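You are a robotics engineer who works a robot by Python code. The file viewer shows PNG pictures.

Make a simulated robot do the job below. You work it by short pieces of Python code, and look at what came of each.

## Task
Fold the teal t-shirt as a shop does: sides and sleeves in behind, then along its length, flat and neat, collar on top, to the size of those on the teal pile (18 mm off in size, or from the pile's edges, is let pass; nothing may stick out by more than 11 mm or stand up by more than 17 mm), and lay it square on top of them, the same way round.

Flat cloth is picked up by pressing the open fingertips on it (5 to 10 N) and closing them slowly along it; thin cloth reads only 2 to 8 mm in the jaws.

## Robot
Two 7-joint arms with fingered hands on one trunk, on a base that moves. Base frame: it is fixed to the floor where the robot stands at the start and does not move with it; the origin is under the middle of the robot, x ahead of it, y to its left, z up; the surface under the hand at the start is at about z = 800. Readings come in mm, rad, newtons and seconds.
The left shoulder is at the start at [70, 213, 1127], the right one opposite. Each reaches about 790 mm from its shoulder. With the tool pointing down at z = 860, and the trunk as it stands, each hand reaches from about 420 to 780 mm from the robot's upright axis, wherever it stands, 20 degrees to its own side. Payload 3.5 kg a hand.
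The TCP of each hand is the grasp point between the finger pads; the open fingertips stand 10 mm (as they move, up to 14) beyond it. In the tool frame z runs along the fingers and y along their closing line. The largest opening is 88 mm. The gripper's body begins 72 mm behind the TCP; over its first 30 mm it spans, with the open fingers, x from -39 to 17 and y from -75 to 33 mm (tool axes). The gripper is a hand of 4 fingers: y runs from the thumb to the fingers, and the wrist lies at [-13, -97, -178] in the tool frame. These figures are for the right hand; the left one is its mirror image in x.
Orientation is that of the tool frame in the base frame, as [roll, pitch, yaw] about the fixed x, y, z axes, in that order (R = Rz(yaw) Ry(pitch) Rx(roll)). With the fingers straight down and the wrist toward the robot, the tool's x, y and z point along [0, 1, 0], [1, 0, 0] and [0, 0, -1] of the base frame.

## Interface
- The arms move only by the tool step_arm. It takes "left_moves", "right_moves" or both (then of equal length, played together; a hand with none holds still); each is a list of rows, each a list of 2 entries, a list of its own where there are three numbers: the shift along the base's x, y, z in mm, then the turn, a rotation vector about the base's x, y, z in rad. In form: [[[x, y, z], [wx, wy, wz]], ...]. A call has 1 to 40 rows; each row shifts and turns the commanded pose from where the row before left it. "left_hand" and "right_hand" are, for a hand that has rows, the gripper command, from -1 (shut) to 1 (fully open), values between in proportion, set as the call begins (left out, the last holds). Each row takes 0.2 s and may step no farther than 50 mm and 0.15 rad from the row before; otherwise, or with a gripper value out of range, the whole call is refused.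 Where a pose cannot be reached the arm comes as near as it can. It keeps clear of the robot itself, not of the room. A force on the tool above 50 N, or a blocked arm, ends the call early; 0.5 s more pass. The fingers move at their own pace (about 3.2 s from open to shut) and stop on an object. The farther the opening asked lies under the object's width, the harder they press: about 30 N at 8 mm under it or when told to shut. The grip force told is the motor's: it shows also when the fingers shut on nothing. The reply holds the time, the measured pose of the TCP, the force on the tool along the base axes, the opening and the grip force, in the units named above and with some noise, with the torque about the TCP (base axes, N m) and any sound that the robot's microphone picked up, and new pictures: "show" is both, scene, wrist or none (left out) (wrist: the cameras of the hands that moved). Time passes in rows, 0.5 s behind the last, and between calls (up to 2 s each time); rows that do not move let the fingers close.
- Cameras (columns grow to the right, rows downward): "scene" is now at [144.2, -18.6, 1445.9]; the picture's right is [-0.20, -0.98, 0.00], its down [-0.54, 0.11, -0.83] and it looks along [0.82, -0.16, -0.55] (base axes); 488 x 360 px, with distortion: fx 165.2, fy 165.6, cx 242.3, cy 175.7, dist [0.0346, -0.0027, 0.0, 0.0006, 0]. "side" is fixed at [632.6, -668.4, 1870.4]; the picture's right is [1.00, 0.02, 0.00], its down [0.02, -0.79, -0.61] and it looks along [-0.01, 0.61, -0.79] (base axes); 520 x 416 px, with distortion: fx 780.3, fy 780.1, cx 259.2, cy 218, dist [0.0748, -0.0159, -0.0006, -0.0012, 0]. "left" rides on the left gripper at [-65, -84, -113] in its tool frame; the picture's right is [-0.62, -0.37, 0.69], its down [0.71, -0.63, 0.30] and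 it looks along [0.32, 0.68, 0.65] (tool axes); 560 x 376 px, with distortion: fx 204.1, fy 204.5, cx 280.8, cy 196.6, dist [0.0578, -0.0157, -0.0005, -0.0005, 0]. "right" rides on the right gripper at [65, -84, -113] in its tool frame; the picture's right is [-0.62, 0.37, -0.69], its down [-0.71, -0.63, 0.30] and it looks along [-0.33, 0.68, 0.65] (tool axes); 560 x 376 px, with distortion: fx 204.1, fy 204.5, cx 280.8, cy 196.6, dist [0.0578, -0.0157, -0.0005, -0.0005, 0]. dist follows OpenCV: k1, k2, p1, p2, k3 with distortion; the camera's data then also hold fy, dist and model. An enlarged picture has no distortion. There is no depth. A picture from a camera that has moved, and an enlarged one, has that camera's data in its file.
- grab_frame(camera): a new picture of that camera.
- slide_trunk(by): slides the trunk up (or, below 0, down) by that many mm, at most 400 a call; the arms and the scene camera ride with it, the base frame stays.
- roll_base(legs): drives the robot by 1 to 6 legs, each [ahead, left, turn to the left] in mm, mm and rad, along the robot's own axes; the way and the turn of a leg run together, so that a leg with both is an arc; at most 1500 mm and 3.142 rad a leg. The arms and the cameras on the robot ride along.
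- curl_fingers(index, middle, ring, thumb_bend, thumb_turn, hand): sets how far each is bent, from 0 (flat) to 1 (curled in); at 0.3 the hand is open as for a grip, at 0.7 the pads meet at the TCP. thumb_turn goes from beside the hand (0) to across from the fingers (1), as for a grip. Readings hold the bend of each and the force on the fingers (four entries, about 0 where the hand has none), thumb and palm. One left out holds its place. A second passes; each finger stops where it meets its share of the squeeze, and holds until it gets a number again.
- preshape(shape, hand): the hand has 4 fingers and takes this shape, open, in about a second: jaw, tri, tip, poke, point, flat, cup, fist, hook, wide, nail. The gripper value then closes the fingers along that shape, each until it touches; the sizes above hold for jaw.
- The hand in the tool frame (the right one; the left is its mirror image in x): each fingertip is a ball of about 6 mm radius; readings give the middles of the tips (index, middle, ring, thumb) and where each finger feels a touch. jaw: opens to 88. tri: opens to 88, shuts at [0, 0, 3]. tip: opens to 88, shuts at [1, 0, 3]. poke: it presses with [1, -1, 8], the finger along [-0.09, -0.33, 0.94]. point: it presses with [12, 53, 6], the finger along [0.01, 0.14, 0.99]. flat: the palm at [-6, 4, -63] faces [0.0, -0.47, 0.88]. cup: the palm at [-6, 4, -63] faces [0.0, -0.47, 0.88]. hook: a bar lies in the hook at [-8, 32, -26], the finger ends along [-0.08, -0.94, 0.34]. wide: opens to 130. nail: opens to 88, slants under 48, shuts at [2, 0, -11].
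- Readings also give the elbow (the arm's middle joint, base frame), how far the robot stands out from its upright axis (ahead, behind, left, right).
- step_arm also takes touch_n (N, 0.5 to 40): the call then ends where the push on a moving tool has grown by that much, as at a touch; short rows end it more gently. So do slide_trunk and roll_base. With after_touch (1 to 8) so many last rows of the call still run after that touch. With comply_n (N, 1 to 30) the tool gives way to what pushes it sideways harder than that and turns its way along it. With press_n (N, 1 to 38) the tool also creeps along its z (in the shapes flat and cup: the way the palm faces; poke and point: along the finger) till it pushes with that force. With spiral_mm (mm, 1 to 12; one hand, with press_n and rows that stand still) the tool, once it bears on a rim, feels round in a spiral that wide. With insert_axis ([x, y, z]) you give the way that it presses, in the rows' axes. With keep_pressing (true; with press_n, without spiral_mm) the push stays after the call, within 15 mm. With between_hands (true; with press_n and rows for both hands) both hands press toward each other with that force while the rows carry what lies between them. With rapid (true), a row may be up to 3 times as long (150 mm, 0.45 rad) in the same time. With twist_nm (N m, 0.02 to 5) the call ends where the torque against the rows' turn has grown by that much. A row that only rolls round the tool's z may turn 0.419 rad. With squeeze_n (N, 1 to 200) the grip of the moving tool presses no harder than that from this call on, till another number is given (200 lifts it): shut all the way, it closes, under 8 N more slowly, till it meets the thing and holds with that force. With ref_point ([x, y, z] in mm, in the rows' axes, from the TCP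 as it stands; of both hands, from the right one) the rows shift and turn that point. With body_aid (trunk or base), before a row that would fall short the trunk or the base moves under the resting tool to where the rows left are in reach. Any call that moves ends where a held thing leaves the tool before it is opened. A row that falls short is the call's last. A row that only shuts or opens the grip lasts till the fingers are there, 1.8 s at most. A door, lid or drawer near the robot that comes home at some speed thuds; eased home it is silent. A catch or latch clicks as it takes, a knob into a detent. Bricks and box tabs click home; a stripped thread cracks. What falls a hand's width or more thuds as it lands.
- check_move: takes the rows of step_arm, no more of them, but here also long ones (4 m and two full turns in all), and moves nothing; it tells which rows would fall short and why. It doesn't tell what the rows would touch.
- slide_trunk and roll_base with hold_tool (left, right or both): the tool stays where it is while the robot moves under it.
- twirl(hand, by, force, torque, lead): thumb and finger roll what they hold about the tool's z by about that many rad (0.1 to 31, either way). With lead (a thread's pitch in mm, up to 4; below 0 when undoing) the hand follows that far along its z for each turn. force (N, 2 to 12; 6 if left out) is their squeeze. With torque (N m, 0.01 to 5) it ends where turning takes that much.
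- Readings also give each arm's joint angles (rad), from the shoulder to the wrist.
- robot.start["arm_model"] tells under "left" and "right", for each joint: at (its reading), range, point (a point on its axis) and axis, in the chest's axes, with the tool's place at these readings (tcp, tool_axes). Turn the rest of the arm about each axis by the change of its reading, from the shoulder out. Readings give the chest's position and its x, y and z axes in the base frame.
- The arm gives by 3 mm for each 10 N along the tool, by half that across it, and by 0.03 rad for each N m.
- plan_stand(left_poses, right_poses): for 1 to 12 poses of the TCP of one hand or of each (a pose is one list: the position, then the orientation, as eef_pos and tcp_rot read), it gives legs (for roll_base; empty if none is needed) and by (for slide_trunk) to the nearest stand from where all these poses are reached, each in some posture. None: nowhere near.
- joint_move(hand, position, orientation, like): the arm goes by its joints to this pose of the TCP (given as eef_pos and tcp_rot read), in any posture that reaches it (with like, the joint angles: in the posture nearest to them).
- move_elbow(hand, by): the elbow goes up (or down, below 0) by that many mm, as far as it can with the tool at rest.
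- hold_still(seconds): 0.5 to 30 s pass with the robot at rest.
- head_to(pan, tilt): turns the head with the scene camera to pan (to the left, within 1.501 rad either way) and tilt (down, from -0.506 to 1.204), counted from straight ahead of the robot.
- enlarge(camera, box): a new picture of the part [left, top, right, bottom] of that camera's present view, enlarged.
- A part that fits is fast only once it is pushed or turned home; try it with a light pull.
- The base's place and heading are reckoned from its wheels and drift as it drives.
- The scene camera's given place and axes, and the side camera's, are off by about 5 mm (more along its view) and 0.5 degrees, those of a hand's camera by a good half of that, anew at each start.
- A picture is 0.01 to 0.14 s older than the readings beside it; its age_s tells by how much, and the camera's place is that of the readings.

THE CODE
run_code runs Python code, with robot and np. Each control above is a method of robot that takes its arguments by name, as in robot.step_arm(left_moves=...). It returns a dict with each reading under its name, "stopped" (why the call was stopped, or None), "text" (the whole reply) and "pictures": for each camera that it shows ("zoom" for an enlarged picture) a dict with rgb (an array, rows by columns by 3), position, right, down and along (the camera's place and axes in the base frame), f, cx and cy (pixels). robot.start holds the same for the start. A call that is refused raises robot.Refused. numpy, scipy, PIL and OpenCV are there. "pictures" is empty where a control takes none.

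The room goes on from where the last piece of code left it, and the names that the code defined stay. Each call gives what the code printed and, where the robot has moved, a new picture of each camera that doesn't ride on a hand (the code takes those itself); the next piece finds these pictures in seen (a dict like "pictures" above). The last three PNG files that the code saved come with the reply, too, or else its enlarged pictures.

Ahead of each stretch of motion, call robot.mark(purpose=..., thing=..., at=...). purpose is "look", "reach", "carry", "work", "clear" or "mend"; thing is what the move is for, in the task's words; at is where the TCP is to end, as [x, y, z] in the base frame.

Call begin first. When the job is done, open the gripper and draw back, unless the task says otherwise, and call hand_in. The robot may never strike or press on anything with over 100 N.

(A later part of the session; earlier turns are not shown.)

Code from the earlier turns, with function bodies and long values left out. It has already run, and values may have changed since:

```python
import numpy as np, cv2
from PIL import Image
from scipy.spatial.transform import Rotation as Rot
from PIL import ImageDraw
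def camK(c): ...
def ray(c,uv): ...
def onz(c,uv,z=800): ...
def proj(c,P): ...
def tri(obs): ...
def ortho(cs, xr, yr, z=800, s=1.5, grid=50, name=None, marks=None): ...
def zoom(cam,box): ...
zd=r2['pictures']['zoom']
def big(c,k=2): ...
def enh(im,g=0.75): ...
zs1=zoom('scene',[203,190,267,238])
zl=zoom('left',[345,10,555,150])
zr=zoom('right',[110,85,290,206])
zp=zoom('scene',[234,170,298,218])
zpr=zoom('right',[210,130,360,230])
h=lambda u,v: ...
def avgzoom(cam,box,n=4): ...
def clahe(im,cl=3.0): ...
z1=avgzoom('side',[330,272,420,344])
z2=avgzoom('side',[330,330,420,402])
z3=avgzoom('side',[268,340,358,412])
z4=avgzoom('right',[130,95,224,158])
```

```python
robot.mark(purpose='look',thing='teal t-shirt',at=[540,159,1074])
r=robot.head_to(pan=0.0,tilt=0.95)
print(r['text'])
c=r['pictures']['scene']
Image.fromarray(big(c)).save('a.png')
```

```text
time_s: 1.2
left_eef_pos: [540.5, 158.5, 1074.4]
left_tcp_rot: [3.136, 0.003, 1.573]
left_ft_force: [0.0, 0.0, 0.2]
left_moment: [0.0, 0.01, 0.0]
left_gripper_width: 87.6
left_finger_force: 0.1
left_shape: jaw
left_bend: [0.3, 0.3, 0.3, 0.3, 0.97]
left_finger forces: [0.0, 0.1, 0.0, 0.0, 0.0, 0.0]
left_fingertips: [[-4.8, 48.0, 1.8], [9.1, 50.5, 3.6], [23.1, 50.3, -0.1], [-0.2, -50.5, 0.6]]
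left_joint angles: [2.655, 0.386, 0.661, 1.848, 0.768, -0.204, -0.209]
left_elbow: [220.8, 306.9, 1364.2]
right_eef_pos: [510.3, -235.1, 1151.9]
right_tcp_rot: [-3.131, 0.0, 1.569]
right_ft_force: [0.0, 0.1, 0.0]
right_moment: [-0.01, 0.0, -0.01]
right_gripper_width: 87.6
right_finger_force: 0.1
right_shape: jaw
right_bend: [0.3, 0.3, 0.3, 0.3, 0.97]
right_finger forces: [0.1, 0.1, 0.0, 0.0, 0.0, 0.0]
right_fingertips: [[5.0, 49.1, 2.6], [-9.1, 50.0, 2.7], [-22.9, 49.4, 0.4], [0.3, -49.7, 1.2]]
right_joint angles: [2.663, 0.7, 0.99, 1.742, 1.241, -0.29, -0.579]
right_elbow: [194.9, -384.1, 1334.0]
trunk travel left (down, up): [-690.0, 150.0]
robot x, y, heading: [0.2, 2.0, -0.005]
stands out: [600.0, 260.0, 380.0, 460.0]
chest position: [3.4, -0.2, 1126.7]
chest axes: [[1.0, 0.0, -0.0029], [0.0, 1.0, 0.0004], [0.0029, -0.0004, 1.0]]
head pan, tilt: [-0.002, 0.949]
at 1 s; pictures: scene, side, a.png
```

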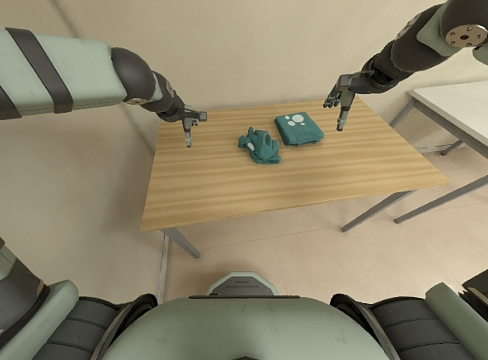

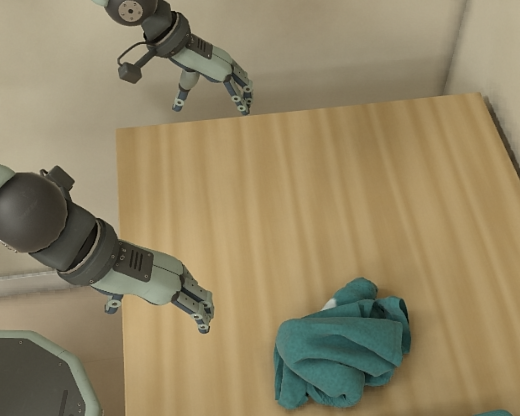

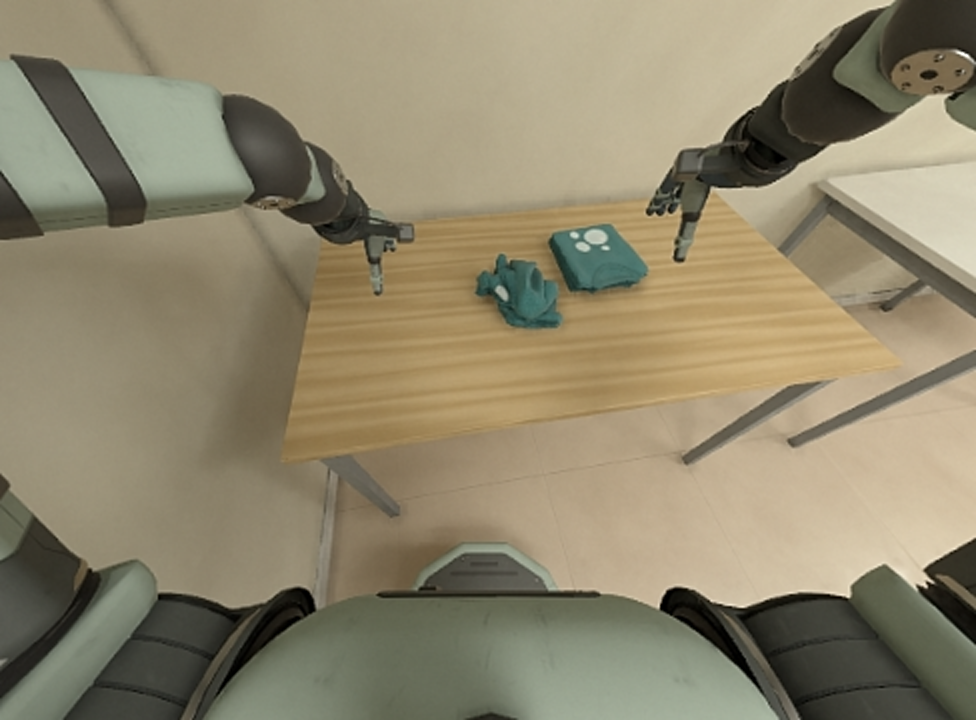

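```python
print({a:b for a,b in c.items() if a!='rgb'})
print('wall base',onz(c,[h(322,595),h(337,480)],0))
print('leg',onz(c,[h(396,515),h(688,462)],0))
print('table',onz(c,[h(282,460),h(901,366),h(322,235),h(716,192)],800))
AM=robot.start['arm_model']
from scipy.optimize import least_squares
def fk(hand,q):
    m=AM[hand];R=np.eye(3);t=np.zeros(3);pts=[]
    for i in range(7):
        a=np.array(m['axis'][i]);a/=np.linalg.norm(a);p=np.array(m['point'][i])
        pts.append(R@p+t)
        Ri=Rot.from_rotvec(a*(q[i]-m['at'][i])).as_matrix()
        t=R@(p-Ri@p)+t;R=R@Ri
    return R@np.array(m['tcp'])+t,R@np.array(m['tool_axes']).T,np.array(pts)
def ik(hand,P,R,q0=None,w=0.5):
    m=AM[hand];lo,hi=np.array(m['range']).T
    q0=np.clip(np.array(m['at'] if q0 is None else q0,float),lo+.04,hi-.04)
    def f(q):
        p,r_,_=fk(hand,q)
        return np.r_[p-P,300*Rot.from_matrix(r_@R.T).as_rotvec(),w*(q-q0)]
    s=least_squares(f,q0,bounds=(lo+.03,hi-.03),max_nfev=60)
    return s.x,np.linalg.norm(s.fun[:6])
RD=np.array([[0,1,0],[1,0,0],[0,0,-1.]]).T
def ori(yaw=0,tilt=0,side=0):
    # yaw about z (deg); tilt>0: fingers lean toward tool +y ; side>0: fingers lean to the left of tool +y
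    return (Rot.from_euler('z',yaw,degrees=True)*Rot.from_euler('y',-tilt,degrees=True)*Rot.from_euler('x',side,degrees=True)).as_matrix()@RD
st=r
for hd in ('left','right'):
    p,R_,pts=fk(hd,st[hd+'_joint angles']);print(p+st['chest position'],pts.round())
import time
t0=time.time()
for yaw in (-90,-45,0,45):
    print('left yaw',yaw)
    for x in range(780,240,-60):
        print(x,[int(ik('left',np.array([x,y,810-1127]),ori(yaw))[1]) for y in range(400,-301,-100)])
print(time.time()-t0)
```

```text
{'position': array([ 1.2890e+02, -7.0000e-01,  1.4151e+03]), 'right': array([-1.5e-03, -1.0e+00, -4.0e-04]), 'down': array([-0.8146,  0.0015, -0.58  ]), 'along': array([ 5.800e-01, -5.000e-04, -8.146e-01]), 'f': 165.2, 'cx': 242.3, 'cy': 175.7, 'fy': 165.6, 'dist': array([ 0.0346, -0.0027,  0.    ,  0.0006,  0.    ]), 'model': 'radial', 'age_s': 0.049}
wall base [[125.08786457 555.10574026   0.        ]
 [496.27006982 605.09438993   0.        ]]
leg [[ 365.25374972  344.14256642    0.        ]
 [ 569.37698817 -851.42577542    0.        ]]
table [[ 324.9152163   371.67091394  800.        ]
 [ 528.63403307 -883.10239004  800.        ]
 [ 998.22870318  488.96131504  800.        ]
 [1223.62197005 -777.6959074   800.        ]]
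[ 538.06449023  159.4885052  1077.36741876] [[ 67. 146.   0.]
 [ 67. 213.   0.]
 [105. 247.  73.]
 [217. 308. 238.]
 [381. 170. 175.]
 [436. 173. 127.]
 [469. 173.  84.]]
[ 507.04925148 -234.28769665 1155.53345966] [[  67. -145.    0.]
 [  67. -212.    0.]
 [  98. -269.   61.]
 [ 191. -384.  208.]
 [ 352. -235.  252.]
 [ 407. -247.  207.]
 [ 440. -247.  163.]]
left yaw -90
780 [165, 141, 126, 123, 131, 151, 181, 225]
720 [120, 93, 77, 74, 82, 103, 135, 184]
660 [75, 46, 29, 25, 34, 56, 91, 145]
600 [32, 0, 0, 0, 0, 9, 51, 110]
540 [0, 0, 0, 0, 0, 0, 15, 79]
480 [0, 0, 0, 0, 0, 0, 0, 52]
420 [0, 0, 0, 0, 0, 0, 0, 31]
360 [0, 0, 0, 0, 0, 0, 0, 17]
300 [0, 0, 0, 0, 0, 0, 0, 11]
left yaw -45
780 [107, 82, 68, 67, 79, 103, 143, 196]
720 [61, 33, 18, 16, 28, 54, 100, 155]
660 [16, 0, 0, 0, 0, 7, 60, 118]
600 [0, 0, 0, 0, 0, 0, 24, 85]
540 [0, 0, 0, 0, 0, 0, 0, 58]
480 [0, 0, 0, 0, 0, 0, 0, 38]
420 [0, 0, 0, 0, 0, 0, 0, 27]
360 [0, 0, 0, 0, 0, 0, 0, 23]
300 [0, 0, 10, 16, 0, 0, 0, 19]
left yaw 0
780 [63, 42, 36, 43, 64, 97, 144, 202]
720 [13, 0, 0, 0, 14, 50, 103, 167]
660 [0, 0, 0, 0, 0, 8, 68, 136]
600 [0, 0, 0, 0, 0, 0, 38, 110]
540 [0, 0, 0, 0, 0, 0, 15, 91]
480 [0, 0, 0, 0, 0, 0, 0, 77]
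420 [0, 0, 0, 0, 0, 0, 0, 67]
360 [0, 0, 2, 0, 0, 7, 53, 63]
300 [0, 23, 47, 22, 9, 36, 77, 65]
left yaw 45
780 [63, 52, 55, 70, 100, 136, 189, 250]
720 [12, 1, 4, 21, 83, 95, 153, 220]
660 [0, 0, 0, 1, 7, 58, 123, 193]
600 [0, 0, 0, 0, 0, 27, 97, 171]
540 [0, 0, 0, 0, 0, 57, 76, 154]
480 [0, 0, 0, 0, 0, 55, 117, 140]
420 [0, 0, 0, 0, 0, 59, 121, 131]
360 [0, 0, 0, 0, 14, 70, 130, 193]
300 [0, 31, 20, 0, 34, 85, 143, 205]
10.279554843902588
at 1 s; pictures: none, as the robot has not moved
```

```python
ST={'s':st}
def upd(r):
    ST['s']=r
    if r.get('stopped'): print('STOPPED:',r['stopped'])
    return r
def pose(hd):
    s=ST['s'];return np.array(s[hd+'_eef_pos'],float),Rot.from_euler('xyz',s[hd+'_tcp_rot']).as_matrix()
def brief(r=None):
    r=r or ST['s']
    for hd in ('left','right'):
        p=np.array(r[hd+'_eef_pos']);R=Rot.from_euler('xyz',r[hd+'_tcp_rot']).as_matrix()
        print(hd,p,'z',R[:,2].round(2),'y',R[:,1].round(2),'F',r[hd+'_ft_force'],'w',r[hd+'_gripper_width'],'gf',r[hd+'_finger_force'],'ff',r[hd+'_finger forces'],'q',r[hd+'_joint angles'])
    print('t',r['time_s'],'base',r['robot x, y, heading'],'chest',r['chest position'])
def tips(hd):
    p,R=pose(hd);return (p+np.array(ST['s'][hd+'_fingertips'])@R.T).round(1)
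def torows(p0,R0,Ps,Rs):
    rows=[]
    for P,R in zip(Ps,Rs):
        rows.append([[float(x) for x in P-p0],[float(x) for x in Rot.from_matrix(R@R0.T).as_rotvec()]]);p0,R0=P,R
    return rows
from scipy.interpolate import PchipInterpolator
def path(hd,wps,n,ease=True,start=None):
    p0,R0=start or pose(hd)
    Ps=[p0]+[np.array(w[0],float) for w in wps];Rs=[R0]
    for w in wps: Rs.append(Rs[-1] if w[1] is None else w[1])
    d=[max(np.linalg.norm(Ps[i+1]-Ps[i]),250*Rot.from_matrix(Rs[i+1]@Rs[i].T).magnitude(),1e-3) for i in range(len(wps))]
    s=np.r_[0,np.cumsum(d)];s/=s[-1]
    t=np.arange(1,n+1)/n
    if ease: t=0.5*t+0.5*(3*t**2-2*t**3)
    f=PchipInterpolator(s,np.array(Ps))
    from scipy.spatial.transform import Slerp
    sl=Slerp(s,Rot.from_matrix(np.array(Rs)))
    return f(t),sl(np.clip(t,0,1)).as_matrix(),sum(d)
def plan(left=None,right=None,speed=35,n=None,ease=True):
    W={k:v for k,v in (('left',left),('right',right)) if v is not None}
    if n is None:
        n=max(2,int(np.ceil(max(path(k,v,5)[2] for k,v in W.items())/speed)))
    while True:
        out={}
        for k,v in W.items():
            Ps,Rs,_=path(k,v,n,ease);out[k+'_moves']=torows(*pose(k),Ps,Rs)
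        if all(np.linalg.norm(r_[0])<49.5 and np.linalg.norm(r_[1])<0.148 for v in out.values() for r_ in v): return out
        n+=1
def chk(rows):
    r=robot.check_move(**rows);print(r['text'][:900]);return r
def go(left=None,right=None,speed=35,n=None,ease=True,still=0,**kw):
    rows=plan(left,right,speed,n,ease)
    for k in rows: rows[k]+= [[[0,0,0],[0,0,0]]]*still
    N=len(next(iter(rows.values())))
    for i in range(0,N,40):
        r=upd(robot.step_arm(**{k:v[i:i+40] for k,v in rows.items()},**kw))
        if r.get('stopped'): break
    return r
def grab(cam): return robot.grab_frame(camera=cam)['pictures'][cam]
robot.mark(purpose='reach',thing='teal t-shirt (hem corner)',at=[745,-40,960])
r=upd(robot.roll_base(legs=[[150,-8,0.164]]))
brief()
rows=plan(left=[([735,-20,990],ori(-15))]);chk(rows)
```

```text
left [ 655.2  251.1 1072.5] z [ 0. -0. -1.] y [0.99 0.17 0.  ] F [0.2, -0.1, -0.1] w 87.6 gf 0.0 ff [0.1, 0.0, 0.0, 0.0, 0.1, 0.1] q [2.653, 0.386, 0.66, 1.848, 0.768, -0.204, -0.209]
right [ 691.3 -142.8 1150. ] z [-0.01 -0.   -1.  ] y [ 0.99  0.16 -0.01] F [-0.1, 0.2, 0.2] w 87.6 gf 0.0 ff [0.0, 0.0, 0.0, 0.1, 0.1, 0.0] q [2.66, 0.698, 0.988, 1.742, 1.239, -0.288, -0.578]
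t 3.2 base [149.3, 4.6, 0.169] chest [151.7, 4.3, 1126.6]
every row is in reach
left fingertips at the last pose, as now bent (base frame): [[778.0, -38.0, 990.0], [782.0, -24.0, 989.0], [786.0, -11.0, 992.0], [683.0, -7.0, 990.0]]
at 3 s; pictures: scene, side
```

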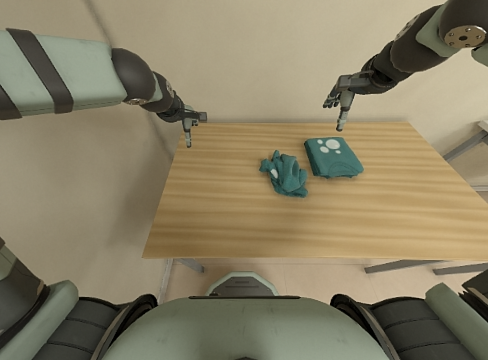

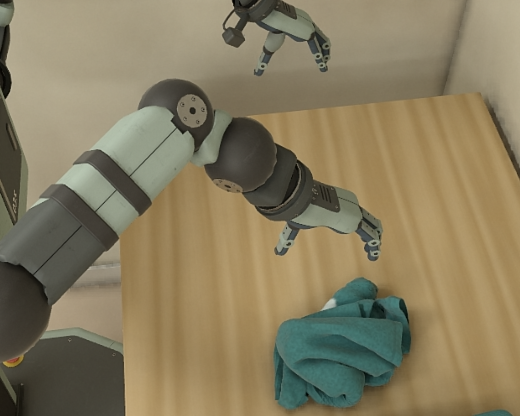

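```python
def zoomat(cam,P,rad,c=None,n=1):
    c=c or grab(cam)
    H,W=c['rgb'].shape[:2]
    uv=proj(c,P)[0];P=np.array(P,float)
    ex=np.vstack([proj(c,P+rad*np.array(d)) for d in (c['right'],-np.array(c['right']),c['down'],-np.array(c['down']))])
    hh=max(np.abs(ex-uv).max(),H/12);hw=hh*W/H
    hh=min(hh,H/2);hw=min(hw,W/2)
    u=np.clip(uv[0],hw,W-hw);v=np.clip(uv[1],hh,H-hh)
    return avgzoom(cam,[u-hw,v-hh,u+hw,v+hh],n)
def save(name,im): Image.fromarray(np.ascontiguousarray(im)).save(name)
zA=zoomat('right',[750,-80,830],125,n=3);zB=zoomat('scene',[750,-80,830],125,n=3);zC=zoomat('left',[750,-80,830],110,n=3)
save('a.png',clahe(big(zA),2));save('b.png',clahe(big(zB),2));save('c.png',clahe(big(zC),2))
```

```text
at 3 s; pictures: a.png, b.png, c.png
```

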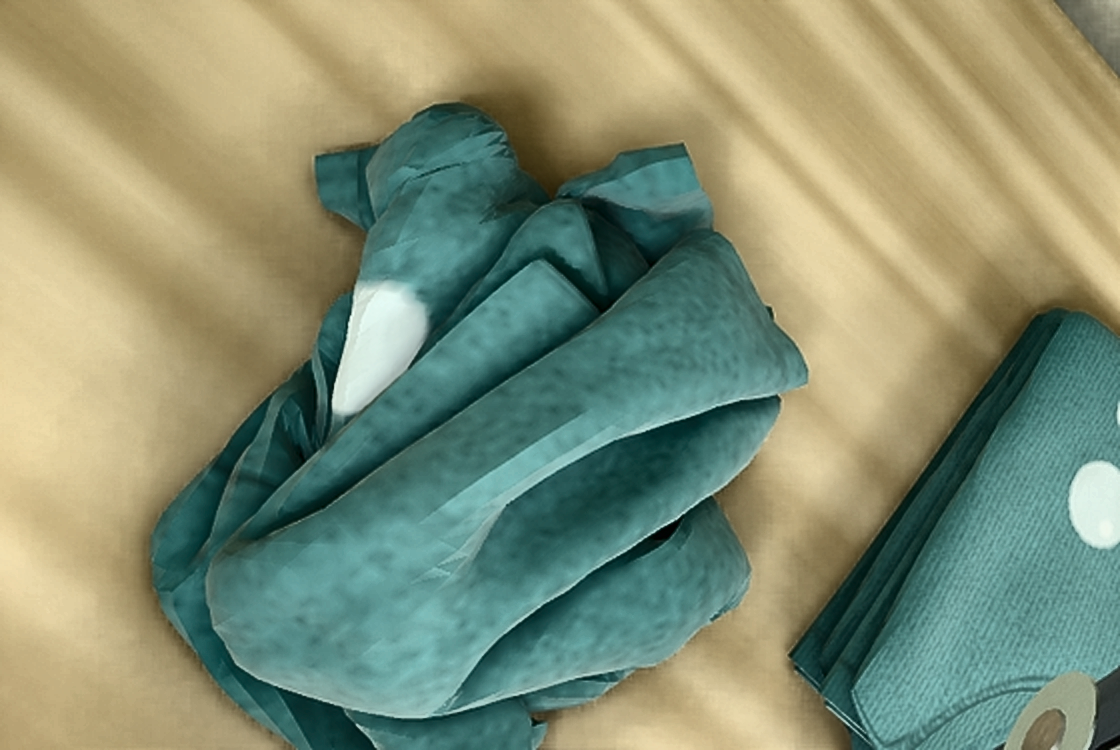

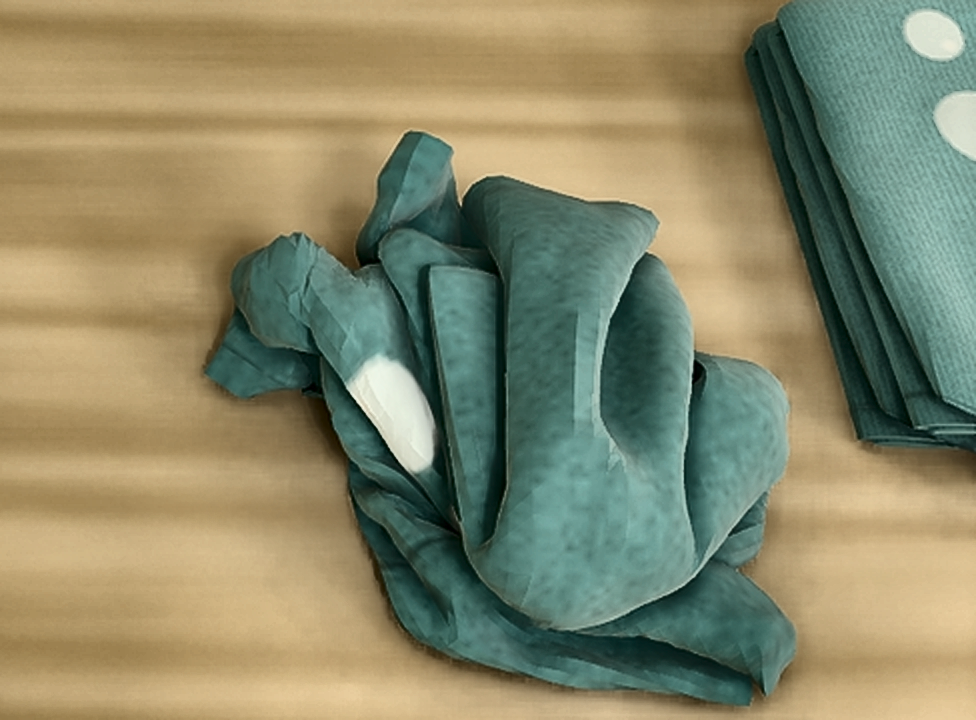

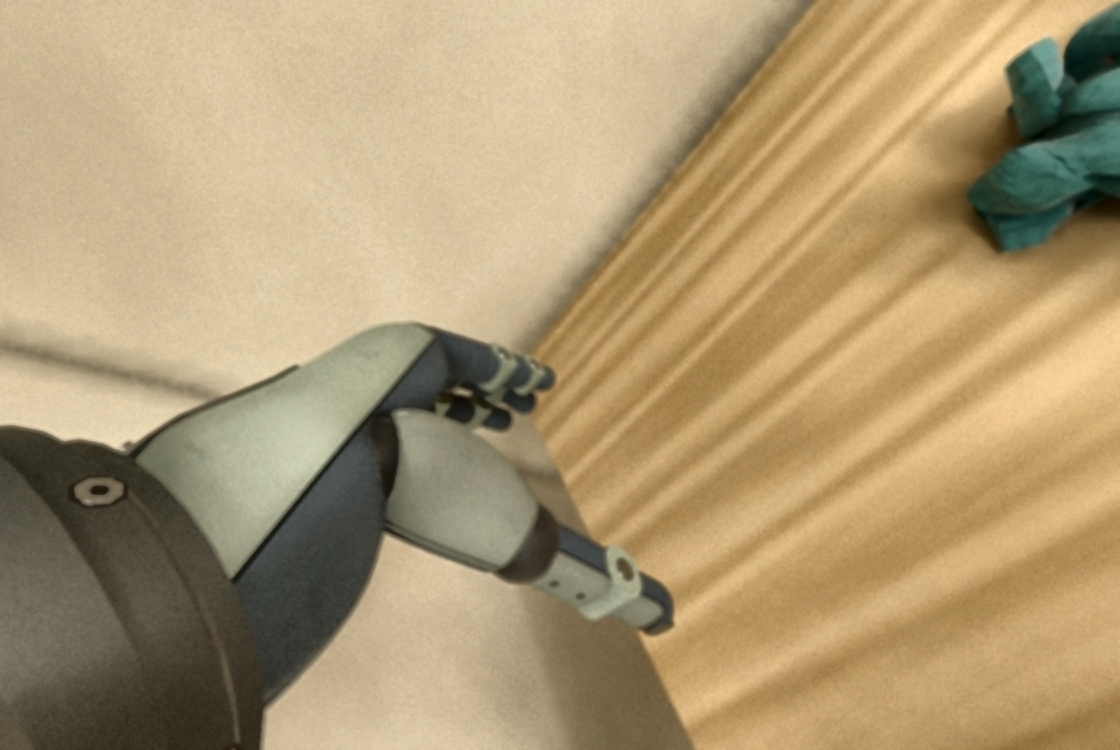

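```python
print('corner',tri([(zA,h(542,260)),(zB,h(430,267)),(zs1,h(320,218)),(zr,h(403,180)),(z1,h(322,358))]))
print('corner A,B,side',tri([(zA,h(542,260)),(zB,h(430,267)),(z1,h(322,358))]))
print('corner A,B',tri([(zA,h(542,260)),(zB,h(430,267))]))
print('low corner',tri([(zA,h(315,156)),(zB,h(205,371)),(zs1,h(114,414)),(zr,h(160,120))]), tri([(zA,h(315,156)),(zB,h(205,371)),(zC,h(1003,251))]))
print('fold below',tri([(zA,h(568,198)),(zB,h(392,230)),(z1,h(490,320))]))
print('top flap L',tri([(zA,h(712,230)),(zB,h(490,177)),(z1,h(825,590))]))
print('print top',tri([(zA,h(345,415)),(zB,h(422,473))]))
print('pile corner',tri([(zA,h(790,655)),(zB,h(858,440)),(zp,h(352,592)),(zr,h(675,614))]))
print('pile circle',tri([(zA,h(1100,505)),(zp,h(310,196)),(zr,h(963,423))]),tri([(zB,h(933,35)),(zp,h(310,196)),(zA,h(1100,505))]))
ortho([zA],(660,860),(-140,60),z=862,s=3,grid=20,name='o1.png')
ortho([zB],(660,860),(-140,60),z=862,s=3,grid=20,name='o2.png')
```

```text
corner (array([763.5, -47.6, 863.9]), [2.5, 1.0, 1.5, 1.0, 3.1])
corner A,B,side (array([763.8, -47.3, 862.8]), [2.4, 1.1, 3.0])
corner A,B (array([759.8, -47.9, 866.7]), [0.2, 0.2])
low corner (array([750.3,  26.7, 801.2]), [1.4, 0.7, 0.6, 1.9]) (array([757.5,  29. , 795.2]), [6.1, 2.7, 8.2])
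fold below (array([788.4, -33.3, 852.3]), [2.2, 1.5, 2.0])
top flap L (array([829.6, -69.1, 844.1]), [3.4, 2.7, 3.0])
print top (array([698.3, -55. , 825.4]), [0.4, 0.4])
pile corner (array([ 764.4, -224.6,  794.6]), [1.2, 1.7, 0.9, 1.8])
pile circle (array([ 845.5, -234.8,  917.2]), [4.1, 10.7, 7.5]) (array([ 837. , -221.1,  926.9]), [13.0, 4.8, 12.5])
at 3 s; pictures: o1.png, o2.png
```

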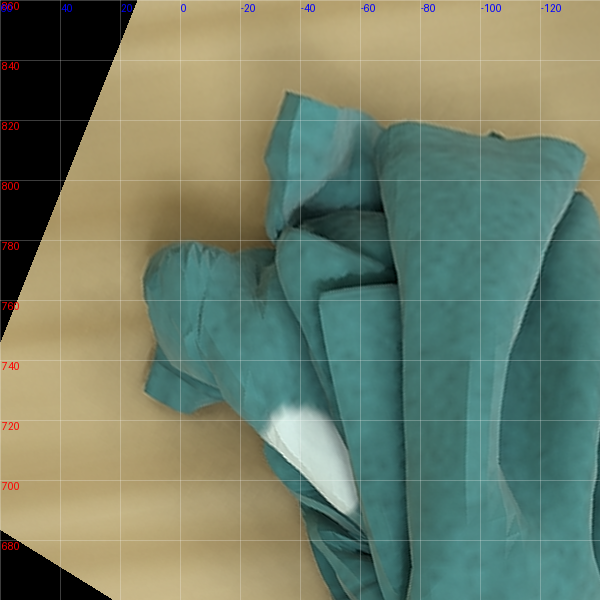

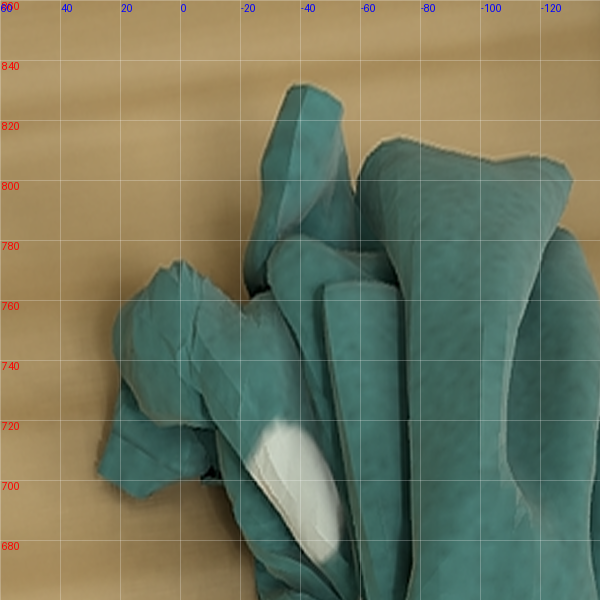

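```python
rows=plan(left=[([735,40,985],ori(-40,5)),([748,-25,920],ori(-65,15))],speed=32)
chk(rows)
chk(plan(left=[([735,40,985],ori(-40,5)),([748,-25,920],ori(-65,15)),([752,-52,855],ori(-65,15))],speed=32))
robot.mark(purpose='reach',thing='teal t-shirt (hem corner)',at=[752,-52,860])
r=upd(robot.step_arm(**rows,left_hand=-0.1,show='wrist'));brief()
cL=grab('left');print(tips('left'))
I=Image.fromarray(big(cL));D=ImageDraw.Draw(I)
for uv in proj(cL,np.vstack([tips('left'),[763.5,-47.6,863.9],[750.3,26.7,801.2]])): D.ellipse([2*uv[0]-3,2*uv[1]-3,2*uv[0]+4,2*uv[1]+4],outline='red')
I.save('a.png')
zC=zoomat('left',[760,-50,860],50,n=3);save('b.png',clahe(big(zC),2))
```

```text
every row is in reach
left fingertips at the last pose, as now bent (base frame): [[761.0, -70.0, 933.0], [774.0, -66.0, 932.0], [786.0, -59.0, 935.0], [725.0, 18.0, 908.0]]
every row is in reach
left fingertips at the last pose, as now bent (base frame): [[764.0, -98.0, 867.0], [778.0, -93.0, 867.0], [790.0, -86.0, 870.0], [728.0, -9.0, 843.0]]
left [747.  -26.1 920.2] z [ 0.11 -0.24 -0.96] y [ 0.41 -0.87  0.26] F [0.3, -0.5, 0.2] w 38.5 gf 0.1 ff [0.0, 0.0, 0.0, 0.0, 0.0, 0.1] q [1.869, -0.021, 0.731, 1.103, -0.148, -0.424, -1.091]
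right [ 689.9 -144.  1150.8] z [-0.01 -0.   -1.  ] y [ 0.99  0.16 -0.01] F [-0.3, 0.1, 0.1] w 87.6 gf 0.1 ff [0.0, 0.0, 0.1, 0.1, 0.0, 0.0] q [2.663, 0.702, 0.988, 1.747, 1.241, -0.286, -0.578]
t 6.1 base [149.4, 4.6, 0.169] chest [151.0, 3.4, 1126.8]
[[752.7 -50.8 924. ]
 [766.8 -45.8 923.9]
 [778.9 -39.2 927.4]
 [736.   -4.9 910.3]]
at 6 s; pictures: scene, side, a.png, b.png
```

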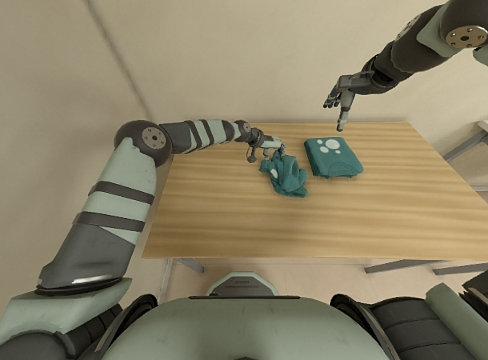

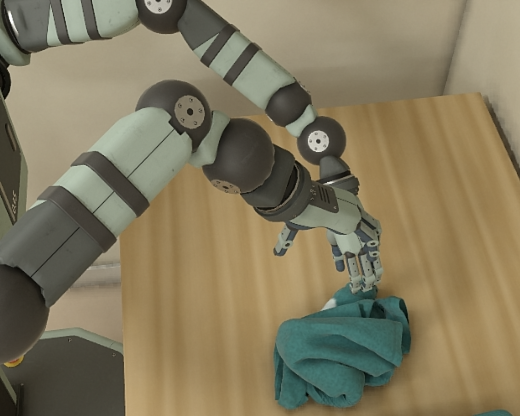

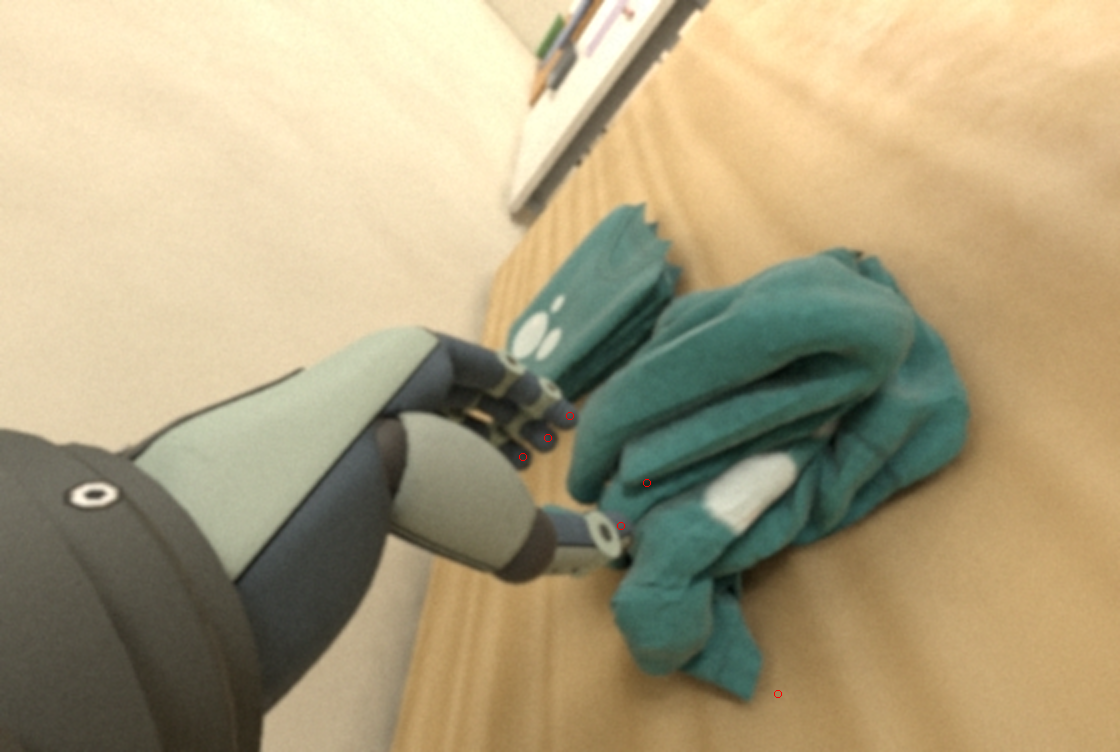

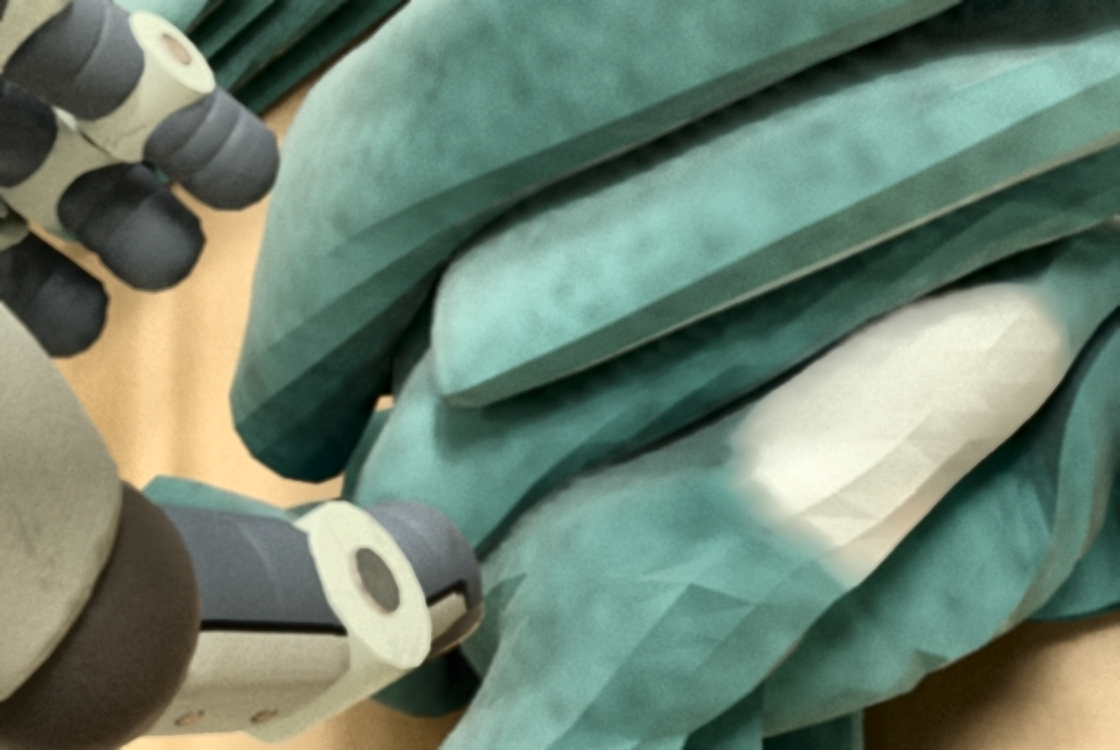

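```python
def drawpts(c,P,k=2,cl=0):
    im=big(c,k)
    if cl: im=clahe(im,cl)
    I=Image.fromarray(im);D=ImageDraw.Draw(I)
    for i,uv in enumerate(proj(c,P)):
        u,v=k*uv[0]+(k-1)/2,k*uv[1]+(k-1)/2
        D.ellipse([u-3,v-3,u+3,v+3],outline='red');D.text((u+5,v),str(i),fill='red')
    return np.array(I)
PP=np.vstack([tips('left'),[763.5,-47.6,863.9]])
zB2=zoomat('scene',[755,-30,895],50,n=2);zD2=zoomat('side',[755,-30,895],50,n=2);zA2=zoomat('right',[755,-30,895],60,n=2)
save('a.png',drawpts(zB2,PP));save('b.png',drawpts(zD2,PP));save('c.png',drawpts(zA2,PP))
```

```text
at 6 s; pictures: a.png, b.png, c.png
```

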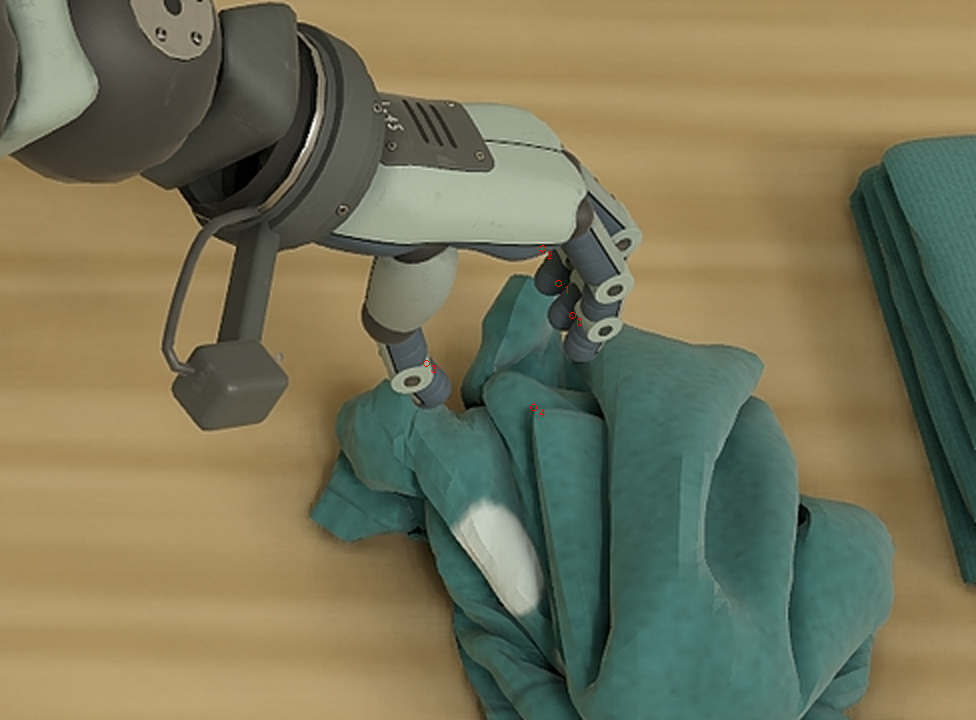

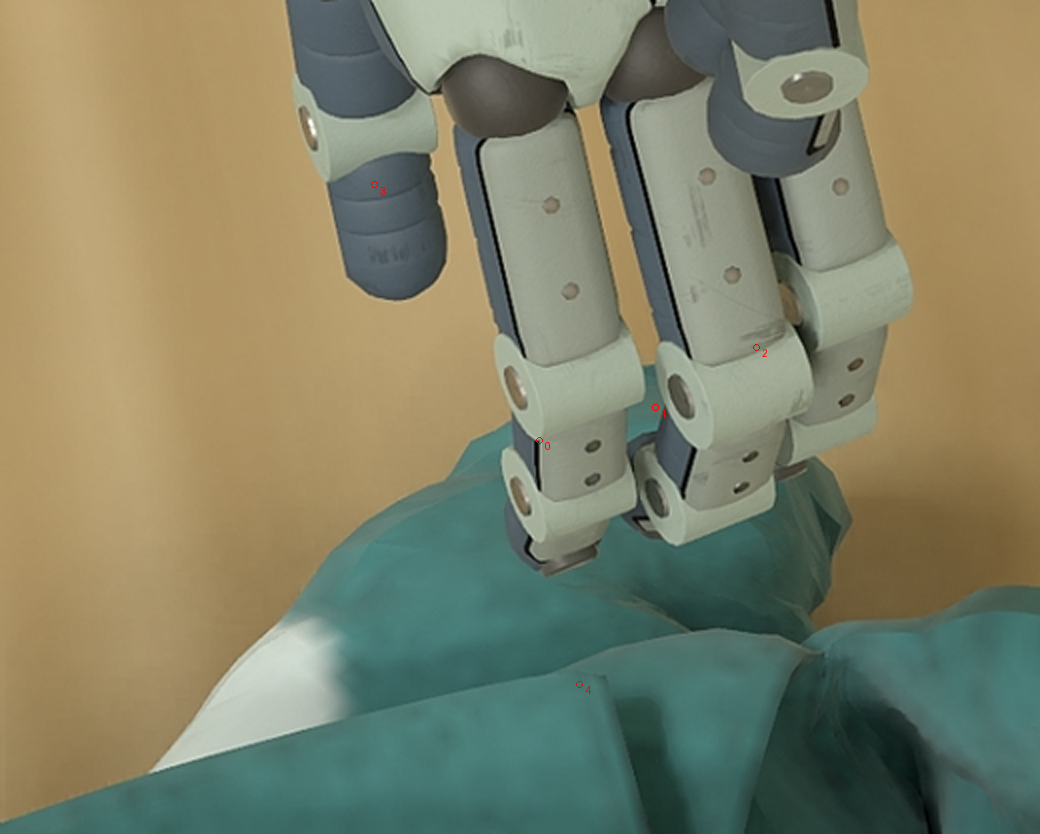

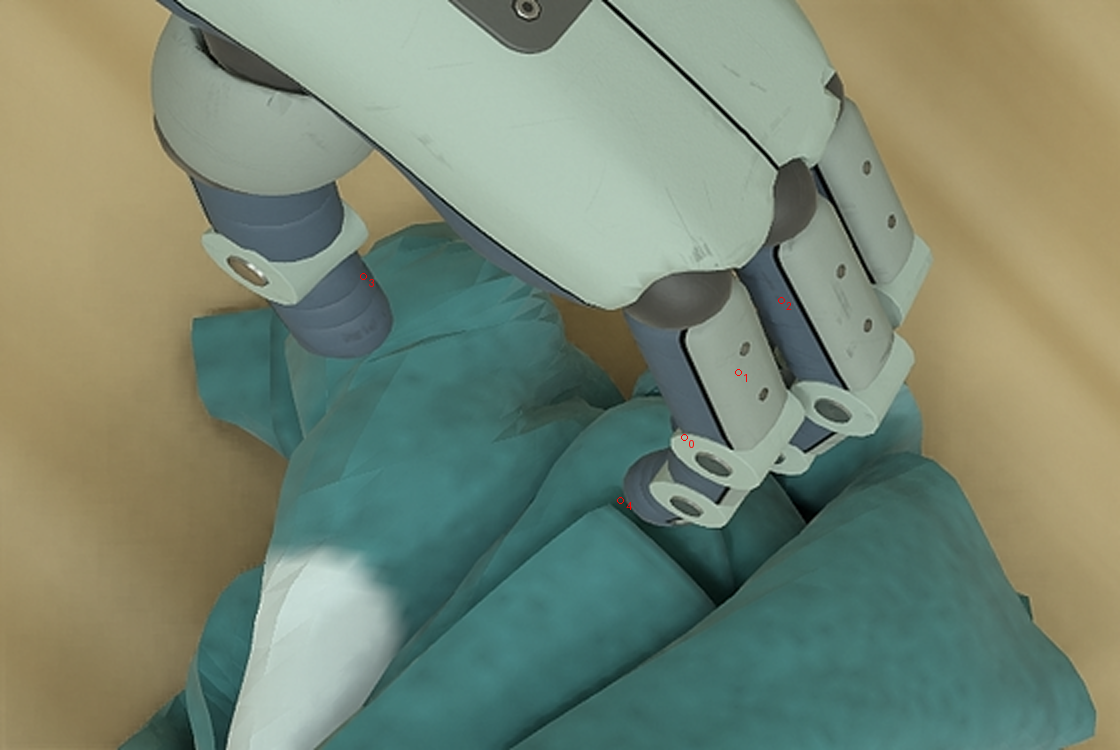

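```python
th=tri([(zB2,h(432,390)),(zD2,h(395,250)),(zA2,h(355,320))]);ix=tri([(zB2,h(581,345)),(zD2,h(560,528)),(zA2,h(660,488))])
print(th,th[0]-tips('left')[3],ix,ix[0]-tips('left')[0])
co=tri([(zB2,h(534,410)),(zD2,h(602,675)),(zA2,h(612,504))]);print(co)
off=(th[0]-tips('left')[3]+ix[0]-tips('left')[0])/2
print(co[0]-off, proj(zC,co[0]-off)*2)
zCs=dict(zC);zCs['position']=zC['position']+off
for nm,uv in (('corner',(447,392)),('corner low',(470,406))):
    print(nm,tri([(zB2,h(534,410)),(zD2,h(602,675)),(zA2,h(612,504)),(zCs,h(*uv))]))
# side edge of flap and of the fold below: sample along top-view lines
for nm,pa,pc in (('flap edge',[(612,504),(490,615),(400,693)],[(447,392),(700,295),(900,215)]),('fold edge',[(540,480),(490,565),(420,650)],[(520,500),(640,445),(800,355)])):
    for a in pa:
        p,v=ray(zA2,h(*a));p2,v2=ray(zCs,[h(*pc[0]),h(*pc[-1])]);n=np.cross(v2[0],v2[1])
        print(nm,(p+v[0]*((p2-p)@n)/(v[0]@n)-off).round(1))
```

```text
(array([737.4,  -7.3, 897. ]), [1.6, 2.5, 1.4]) [  1.4  -2.4 -13.3] (array([753.8, -54.9, 909.2]), [1.6, 2.7, 2.7]) [  1.1  -4.1 -14.8]
(array([764.3, -47. , 862.4]), [1.2, 2.6, 1.7])
[763.05 -43.75 876.45] [[466.90740816 387.84730023]]
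corner (array([764.7, -47. , 863.1]), [1.8, 2.0, 2.3, 1.9])
corner low (array([765. , -46.4, 861. ]), [1.8, 2.3, 1.9, 1.0])
flap edge [761.1 -44.  877. ]
flap edge [735.4 -49.6 869.2]
flap edge [717.7 -52.9 864.5]
fold edge [758.  -32.8 866.9]
fold edge [744.6 -40.8 858.7]
fold edge [728.  -47.2 853.5]
at 6 s; pictures: none, as the robot has not moved
```

```python
G=lambda w: float(np.clip(w/44.0-1+0.02,-1,1))
r=go(left=[([748,-40,890],ori(-72,22)),([749,-47,872],ori(-72,22))],speed=12,left_hand=G(28));brief();print(tips('left'))
zC=zoomat('left',pose('left')[0],45,n=2);save('b.png',clahe(big(zC),2))
zB2=zoomat('scene',[755,-45,865],50,n=2);save('a.png',clahe(big(zB2),2))
```

```text
left [747.1 -45.8 874.1] z [ 0.12 -0.35 -0.93] y [ 0.28 -0.88  0.37] F [0.2, -0.3, 0.5] w 27.8 gf 0.1 ff [0.1, 0.1, 0.0, 0.0, 0.0, 0.0] q [1.649, -0.056, 0.74, 0.895, -0.309, -0.515, -1.21]
right [ 689.7 -143.9 1150.8] z [-0.01 -0.   -1.  ] y [ 0.99  0.16 -0.01] F [-0.2, 0.1, 0.2] w 87.6 gf 0.1 ff [0.1, 0.0, 0.0, 0.0, 0.0, 0.2] q [2.663, 0.702, 0.988, 1.745, 1.239, -0.286, -0.578]
t 8.5 base [149.4, 4.6, 0.169] chest [150.8, 3.4, 1126.8]
[[749.1 -65.5 878.4]
 [762.8 -63.2 878.5]
 [775.1 -57.5 881.3]
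 [741.4 -28.  864.3]]
at 9 s; pictures: scene, side, b.png, a.png
```

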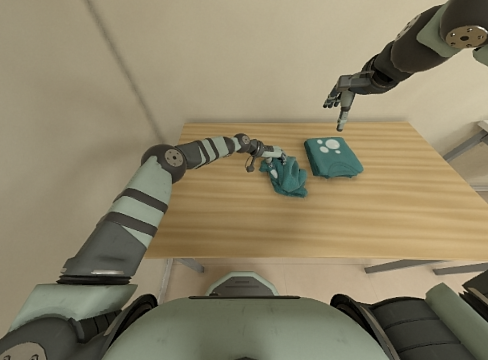

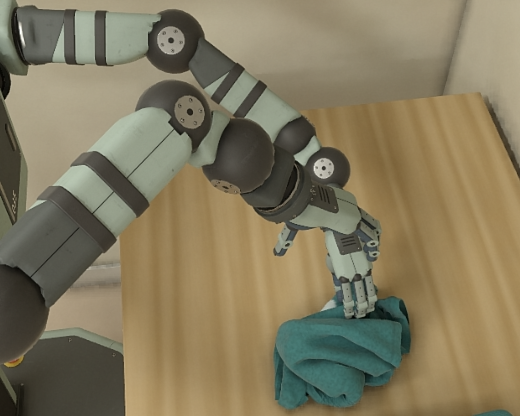

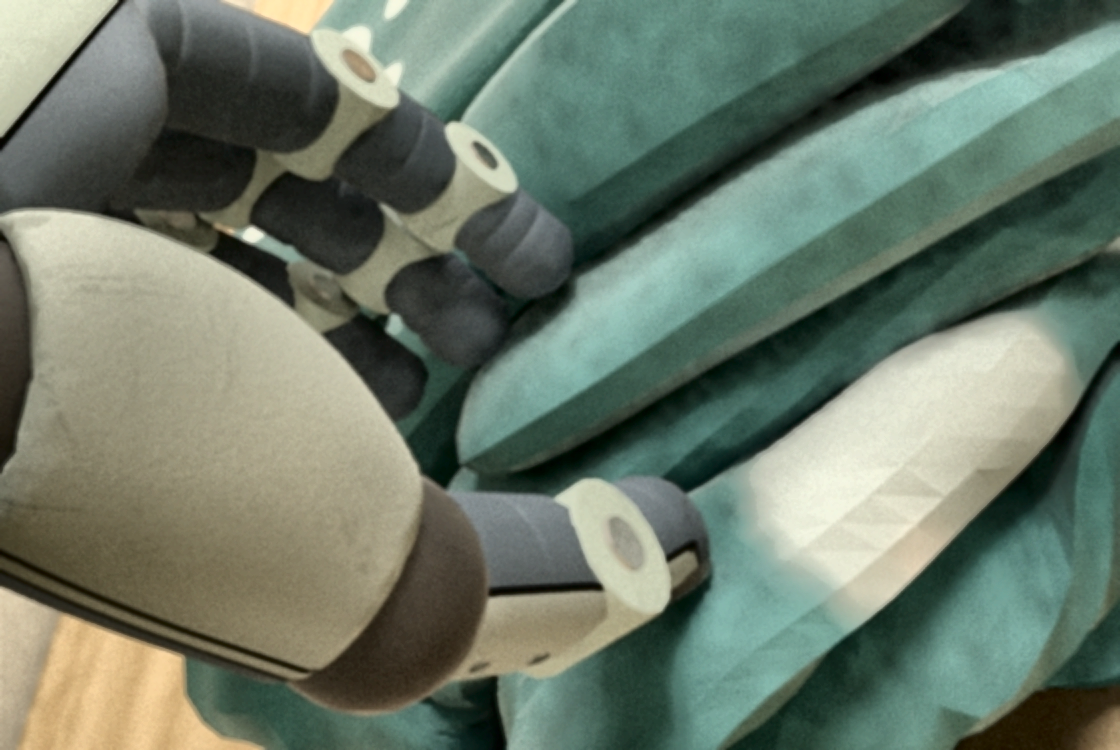

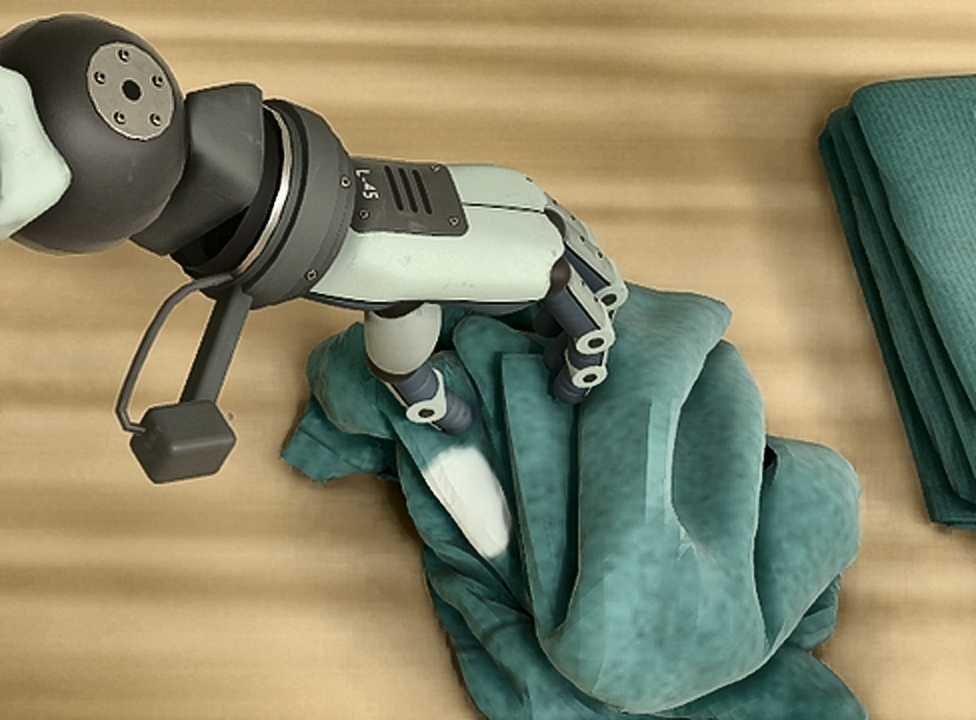

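```python
Z=[[0,0,0],[0,0,0]]
def mv(d,n=1,w=(0,0,0)): return [[[float(x)/n for x in d],[float(x)/n for x in w]] for _ in range(n)]
r=upd(robot.step_arm(left_moves=mv([-1,-10,-4],4)+[Z]*4,left_hand=-1));brief();print(tips('left'))
robot.mark(purpose='work',thing='teal t-shirt (lift it open by the hem corner)',at=[720,60,1350])
r=upd(robot.step_arm(left_moves=mv([-10,15,60],4)));brief()
zC=zoomat('left',pose('left')[0],70,n=2);save('b.png',clahe(big(zC),2))
zB2=zoomat('scene',[745,-45,885],80,n=2);save('a.png',clahe(big(zB2),2))
```

```text
left [746.1 -55.4 869.6] z [ 0.12 -0.35 -0.93] y [ 0.28 -0.88  0.37] F [0.4, -0.4, 0.4] w 0.0 gf 29.9 ff [0.0, 0.0, 0.1, 0.0, 0.0, 0.1] q [1.634, -0.082, 0.742, 0.873, -0.304, -0.508, -1.208]
right [ 689.8 -144.1 1150.8] z [-0.01 -0.   -1.  ] y [ 0.99  0.16 -0.01] F [-0.2, 0.0, 0.0] w 87.6 gf 0.1 ff [0.1, 0.2, 0.1, 0.0, 0.1, 0.0] q [2.663, 0.702, 0.988, 1.745, 1.239, -0.286, -0.578]
t 10.9 base [149.4, 4.6, 0.169] chest [150.8, 3.2, 1126.8]
[[743.  -60.4 867.4]
 [754.5 -58.3 865.9]
 [767.7 -48.1 867.9]
 [744.3 -51.2 862.8]]
left [735.8 -40.8 929.8] z [ 0.12 -0.35 -0.93] y [ 0.28 -0.88  0.37] F [0.1, -0.7, -0.1] w 0.0 gf 30.5 ff [0.0, 0.1, 0.0, 0.0, 0.1, 0.0] q [1.813, 0.019, 0.785, 1.091, -0.253, -0.483, -1.189]
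right [ 689.7 -143.8 1150.9] z [-0.01 -0.   -1.  ] y [ 0.99  0.16 -0.01] F [-0.5, 0.4, 0.1] w 87.6 gf 0.1 ff [0.0, 0.0, 0.1, 0.0, 0.0, 0.0] q [2.663, 0.702, 0.988, 1.745, 1.239, -0.286, -0.578]
t 12.3 base [149.4, 4.6, 0.169] chest [150.7, 3.5, 1127.0]
at 13 s; pictures: scene, side, b.png, a.png
```

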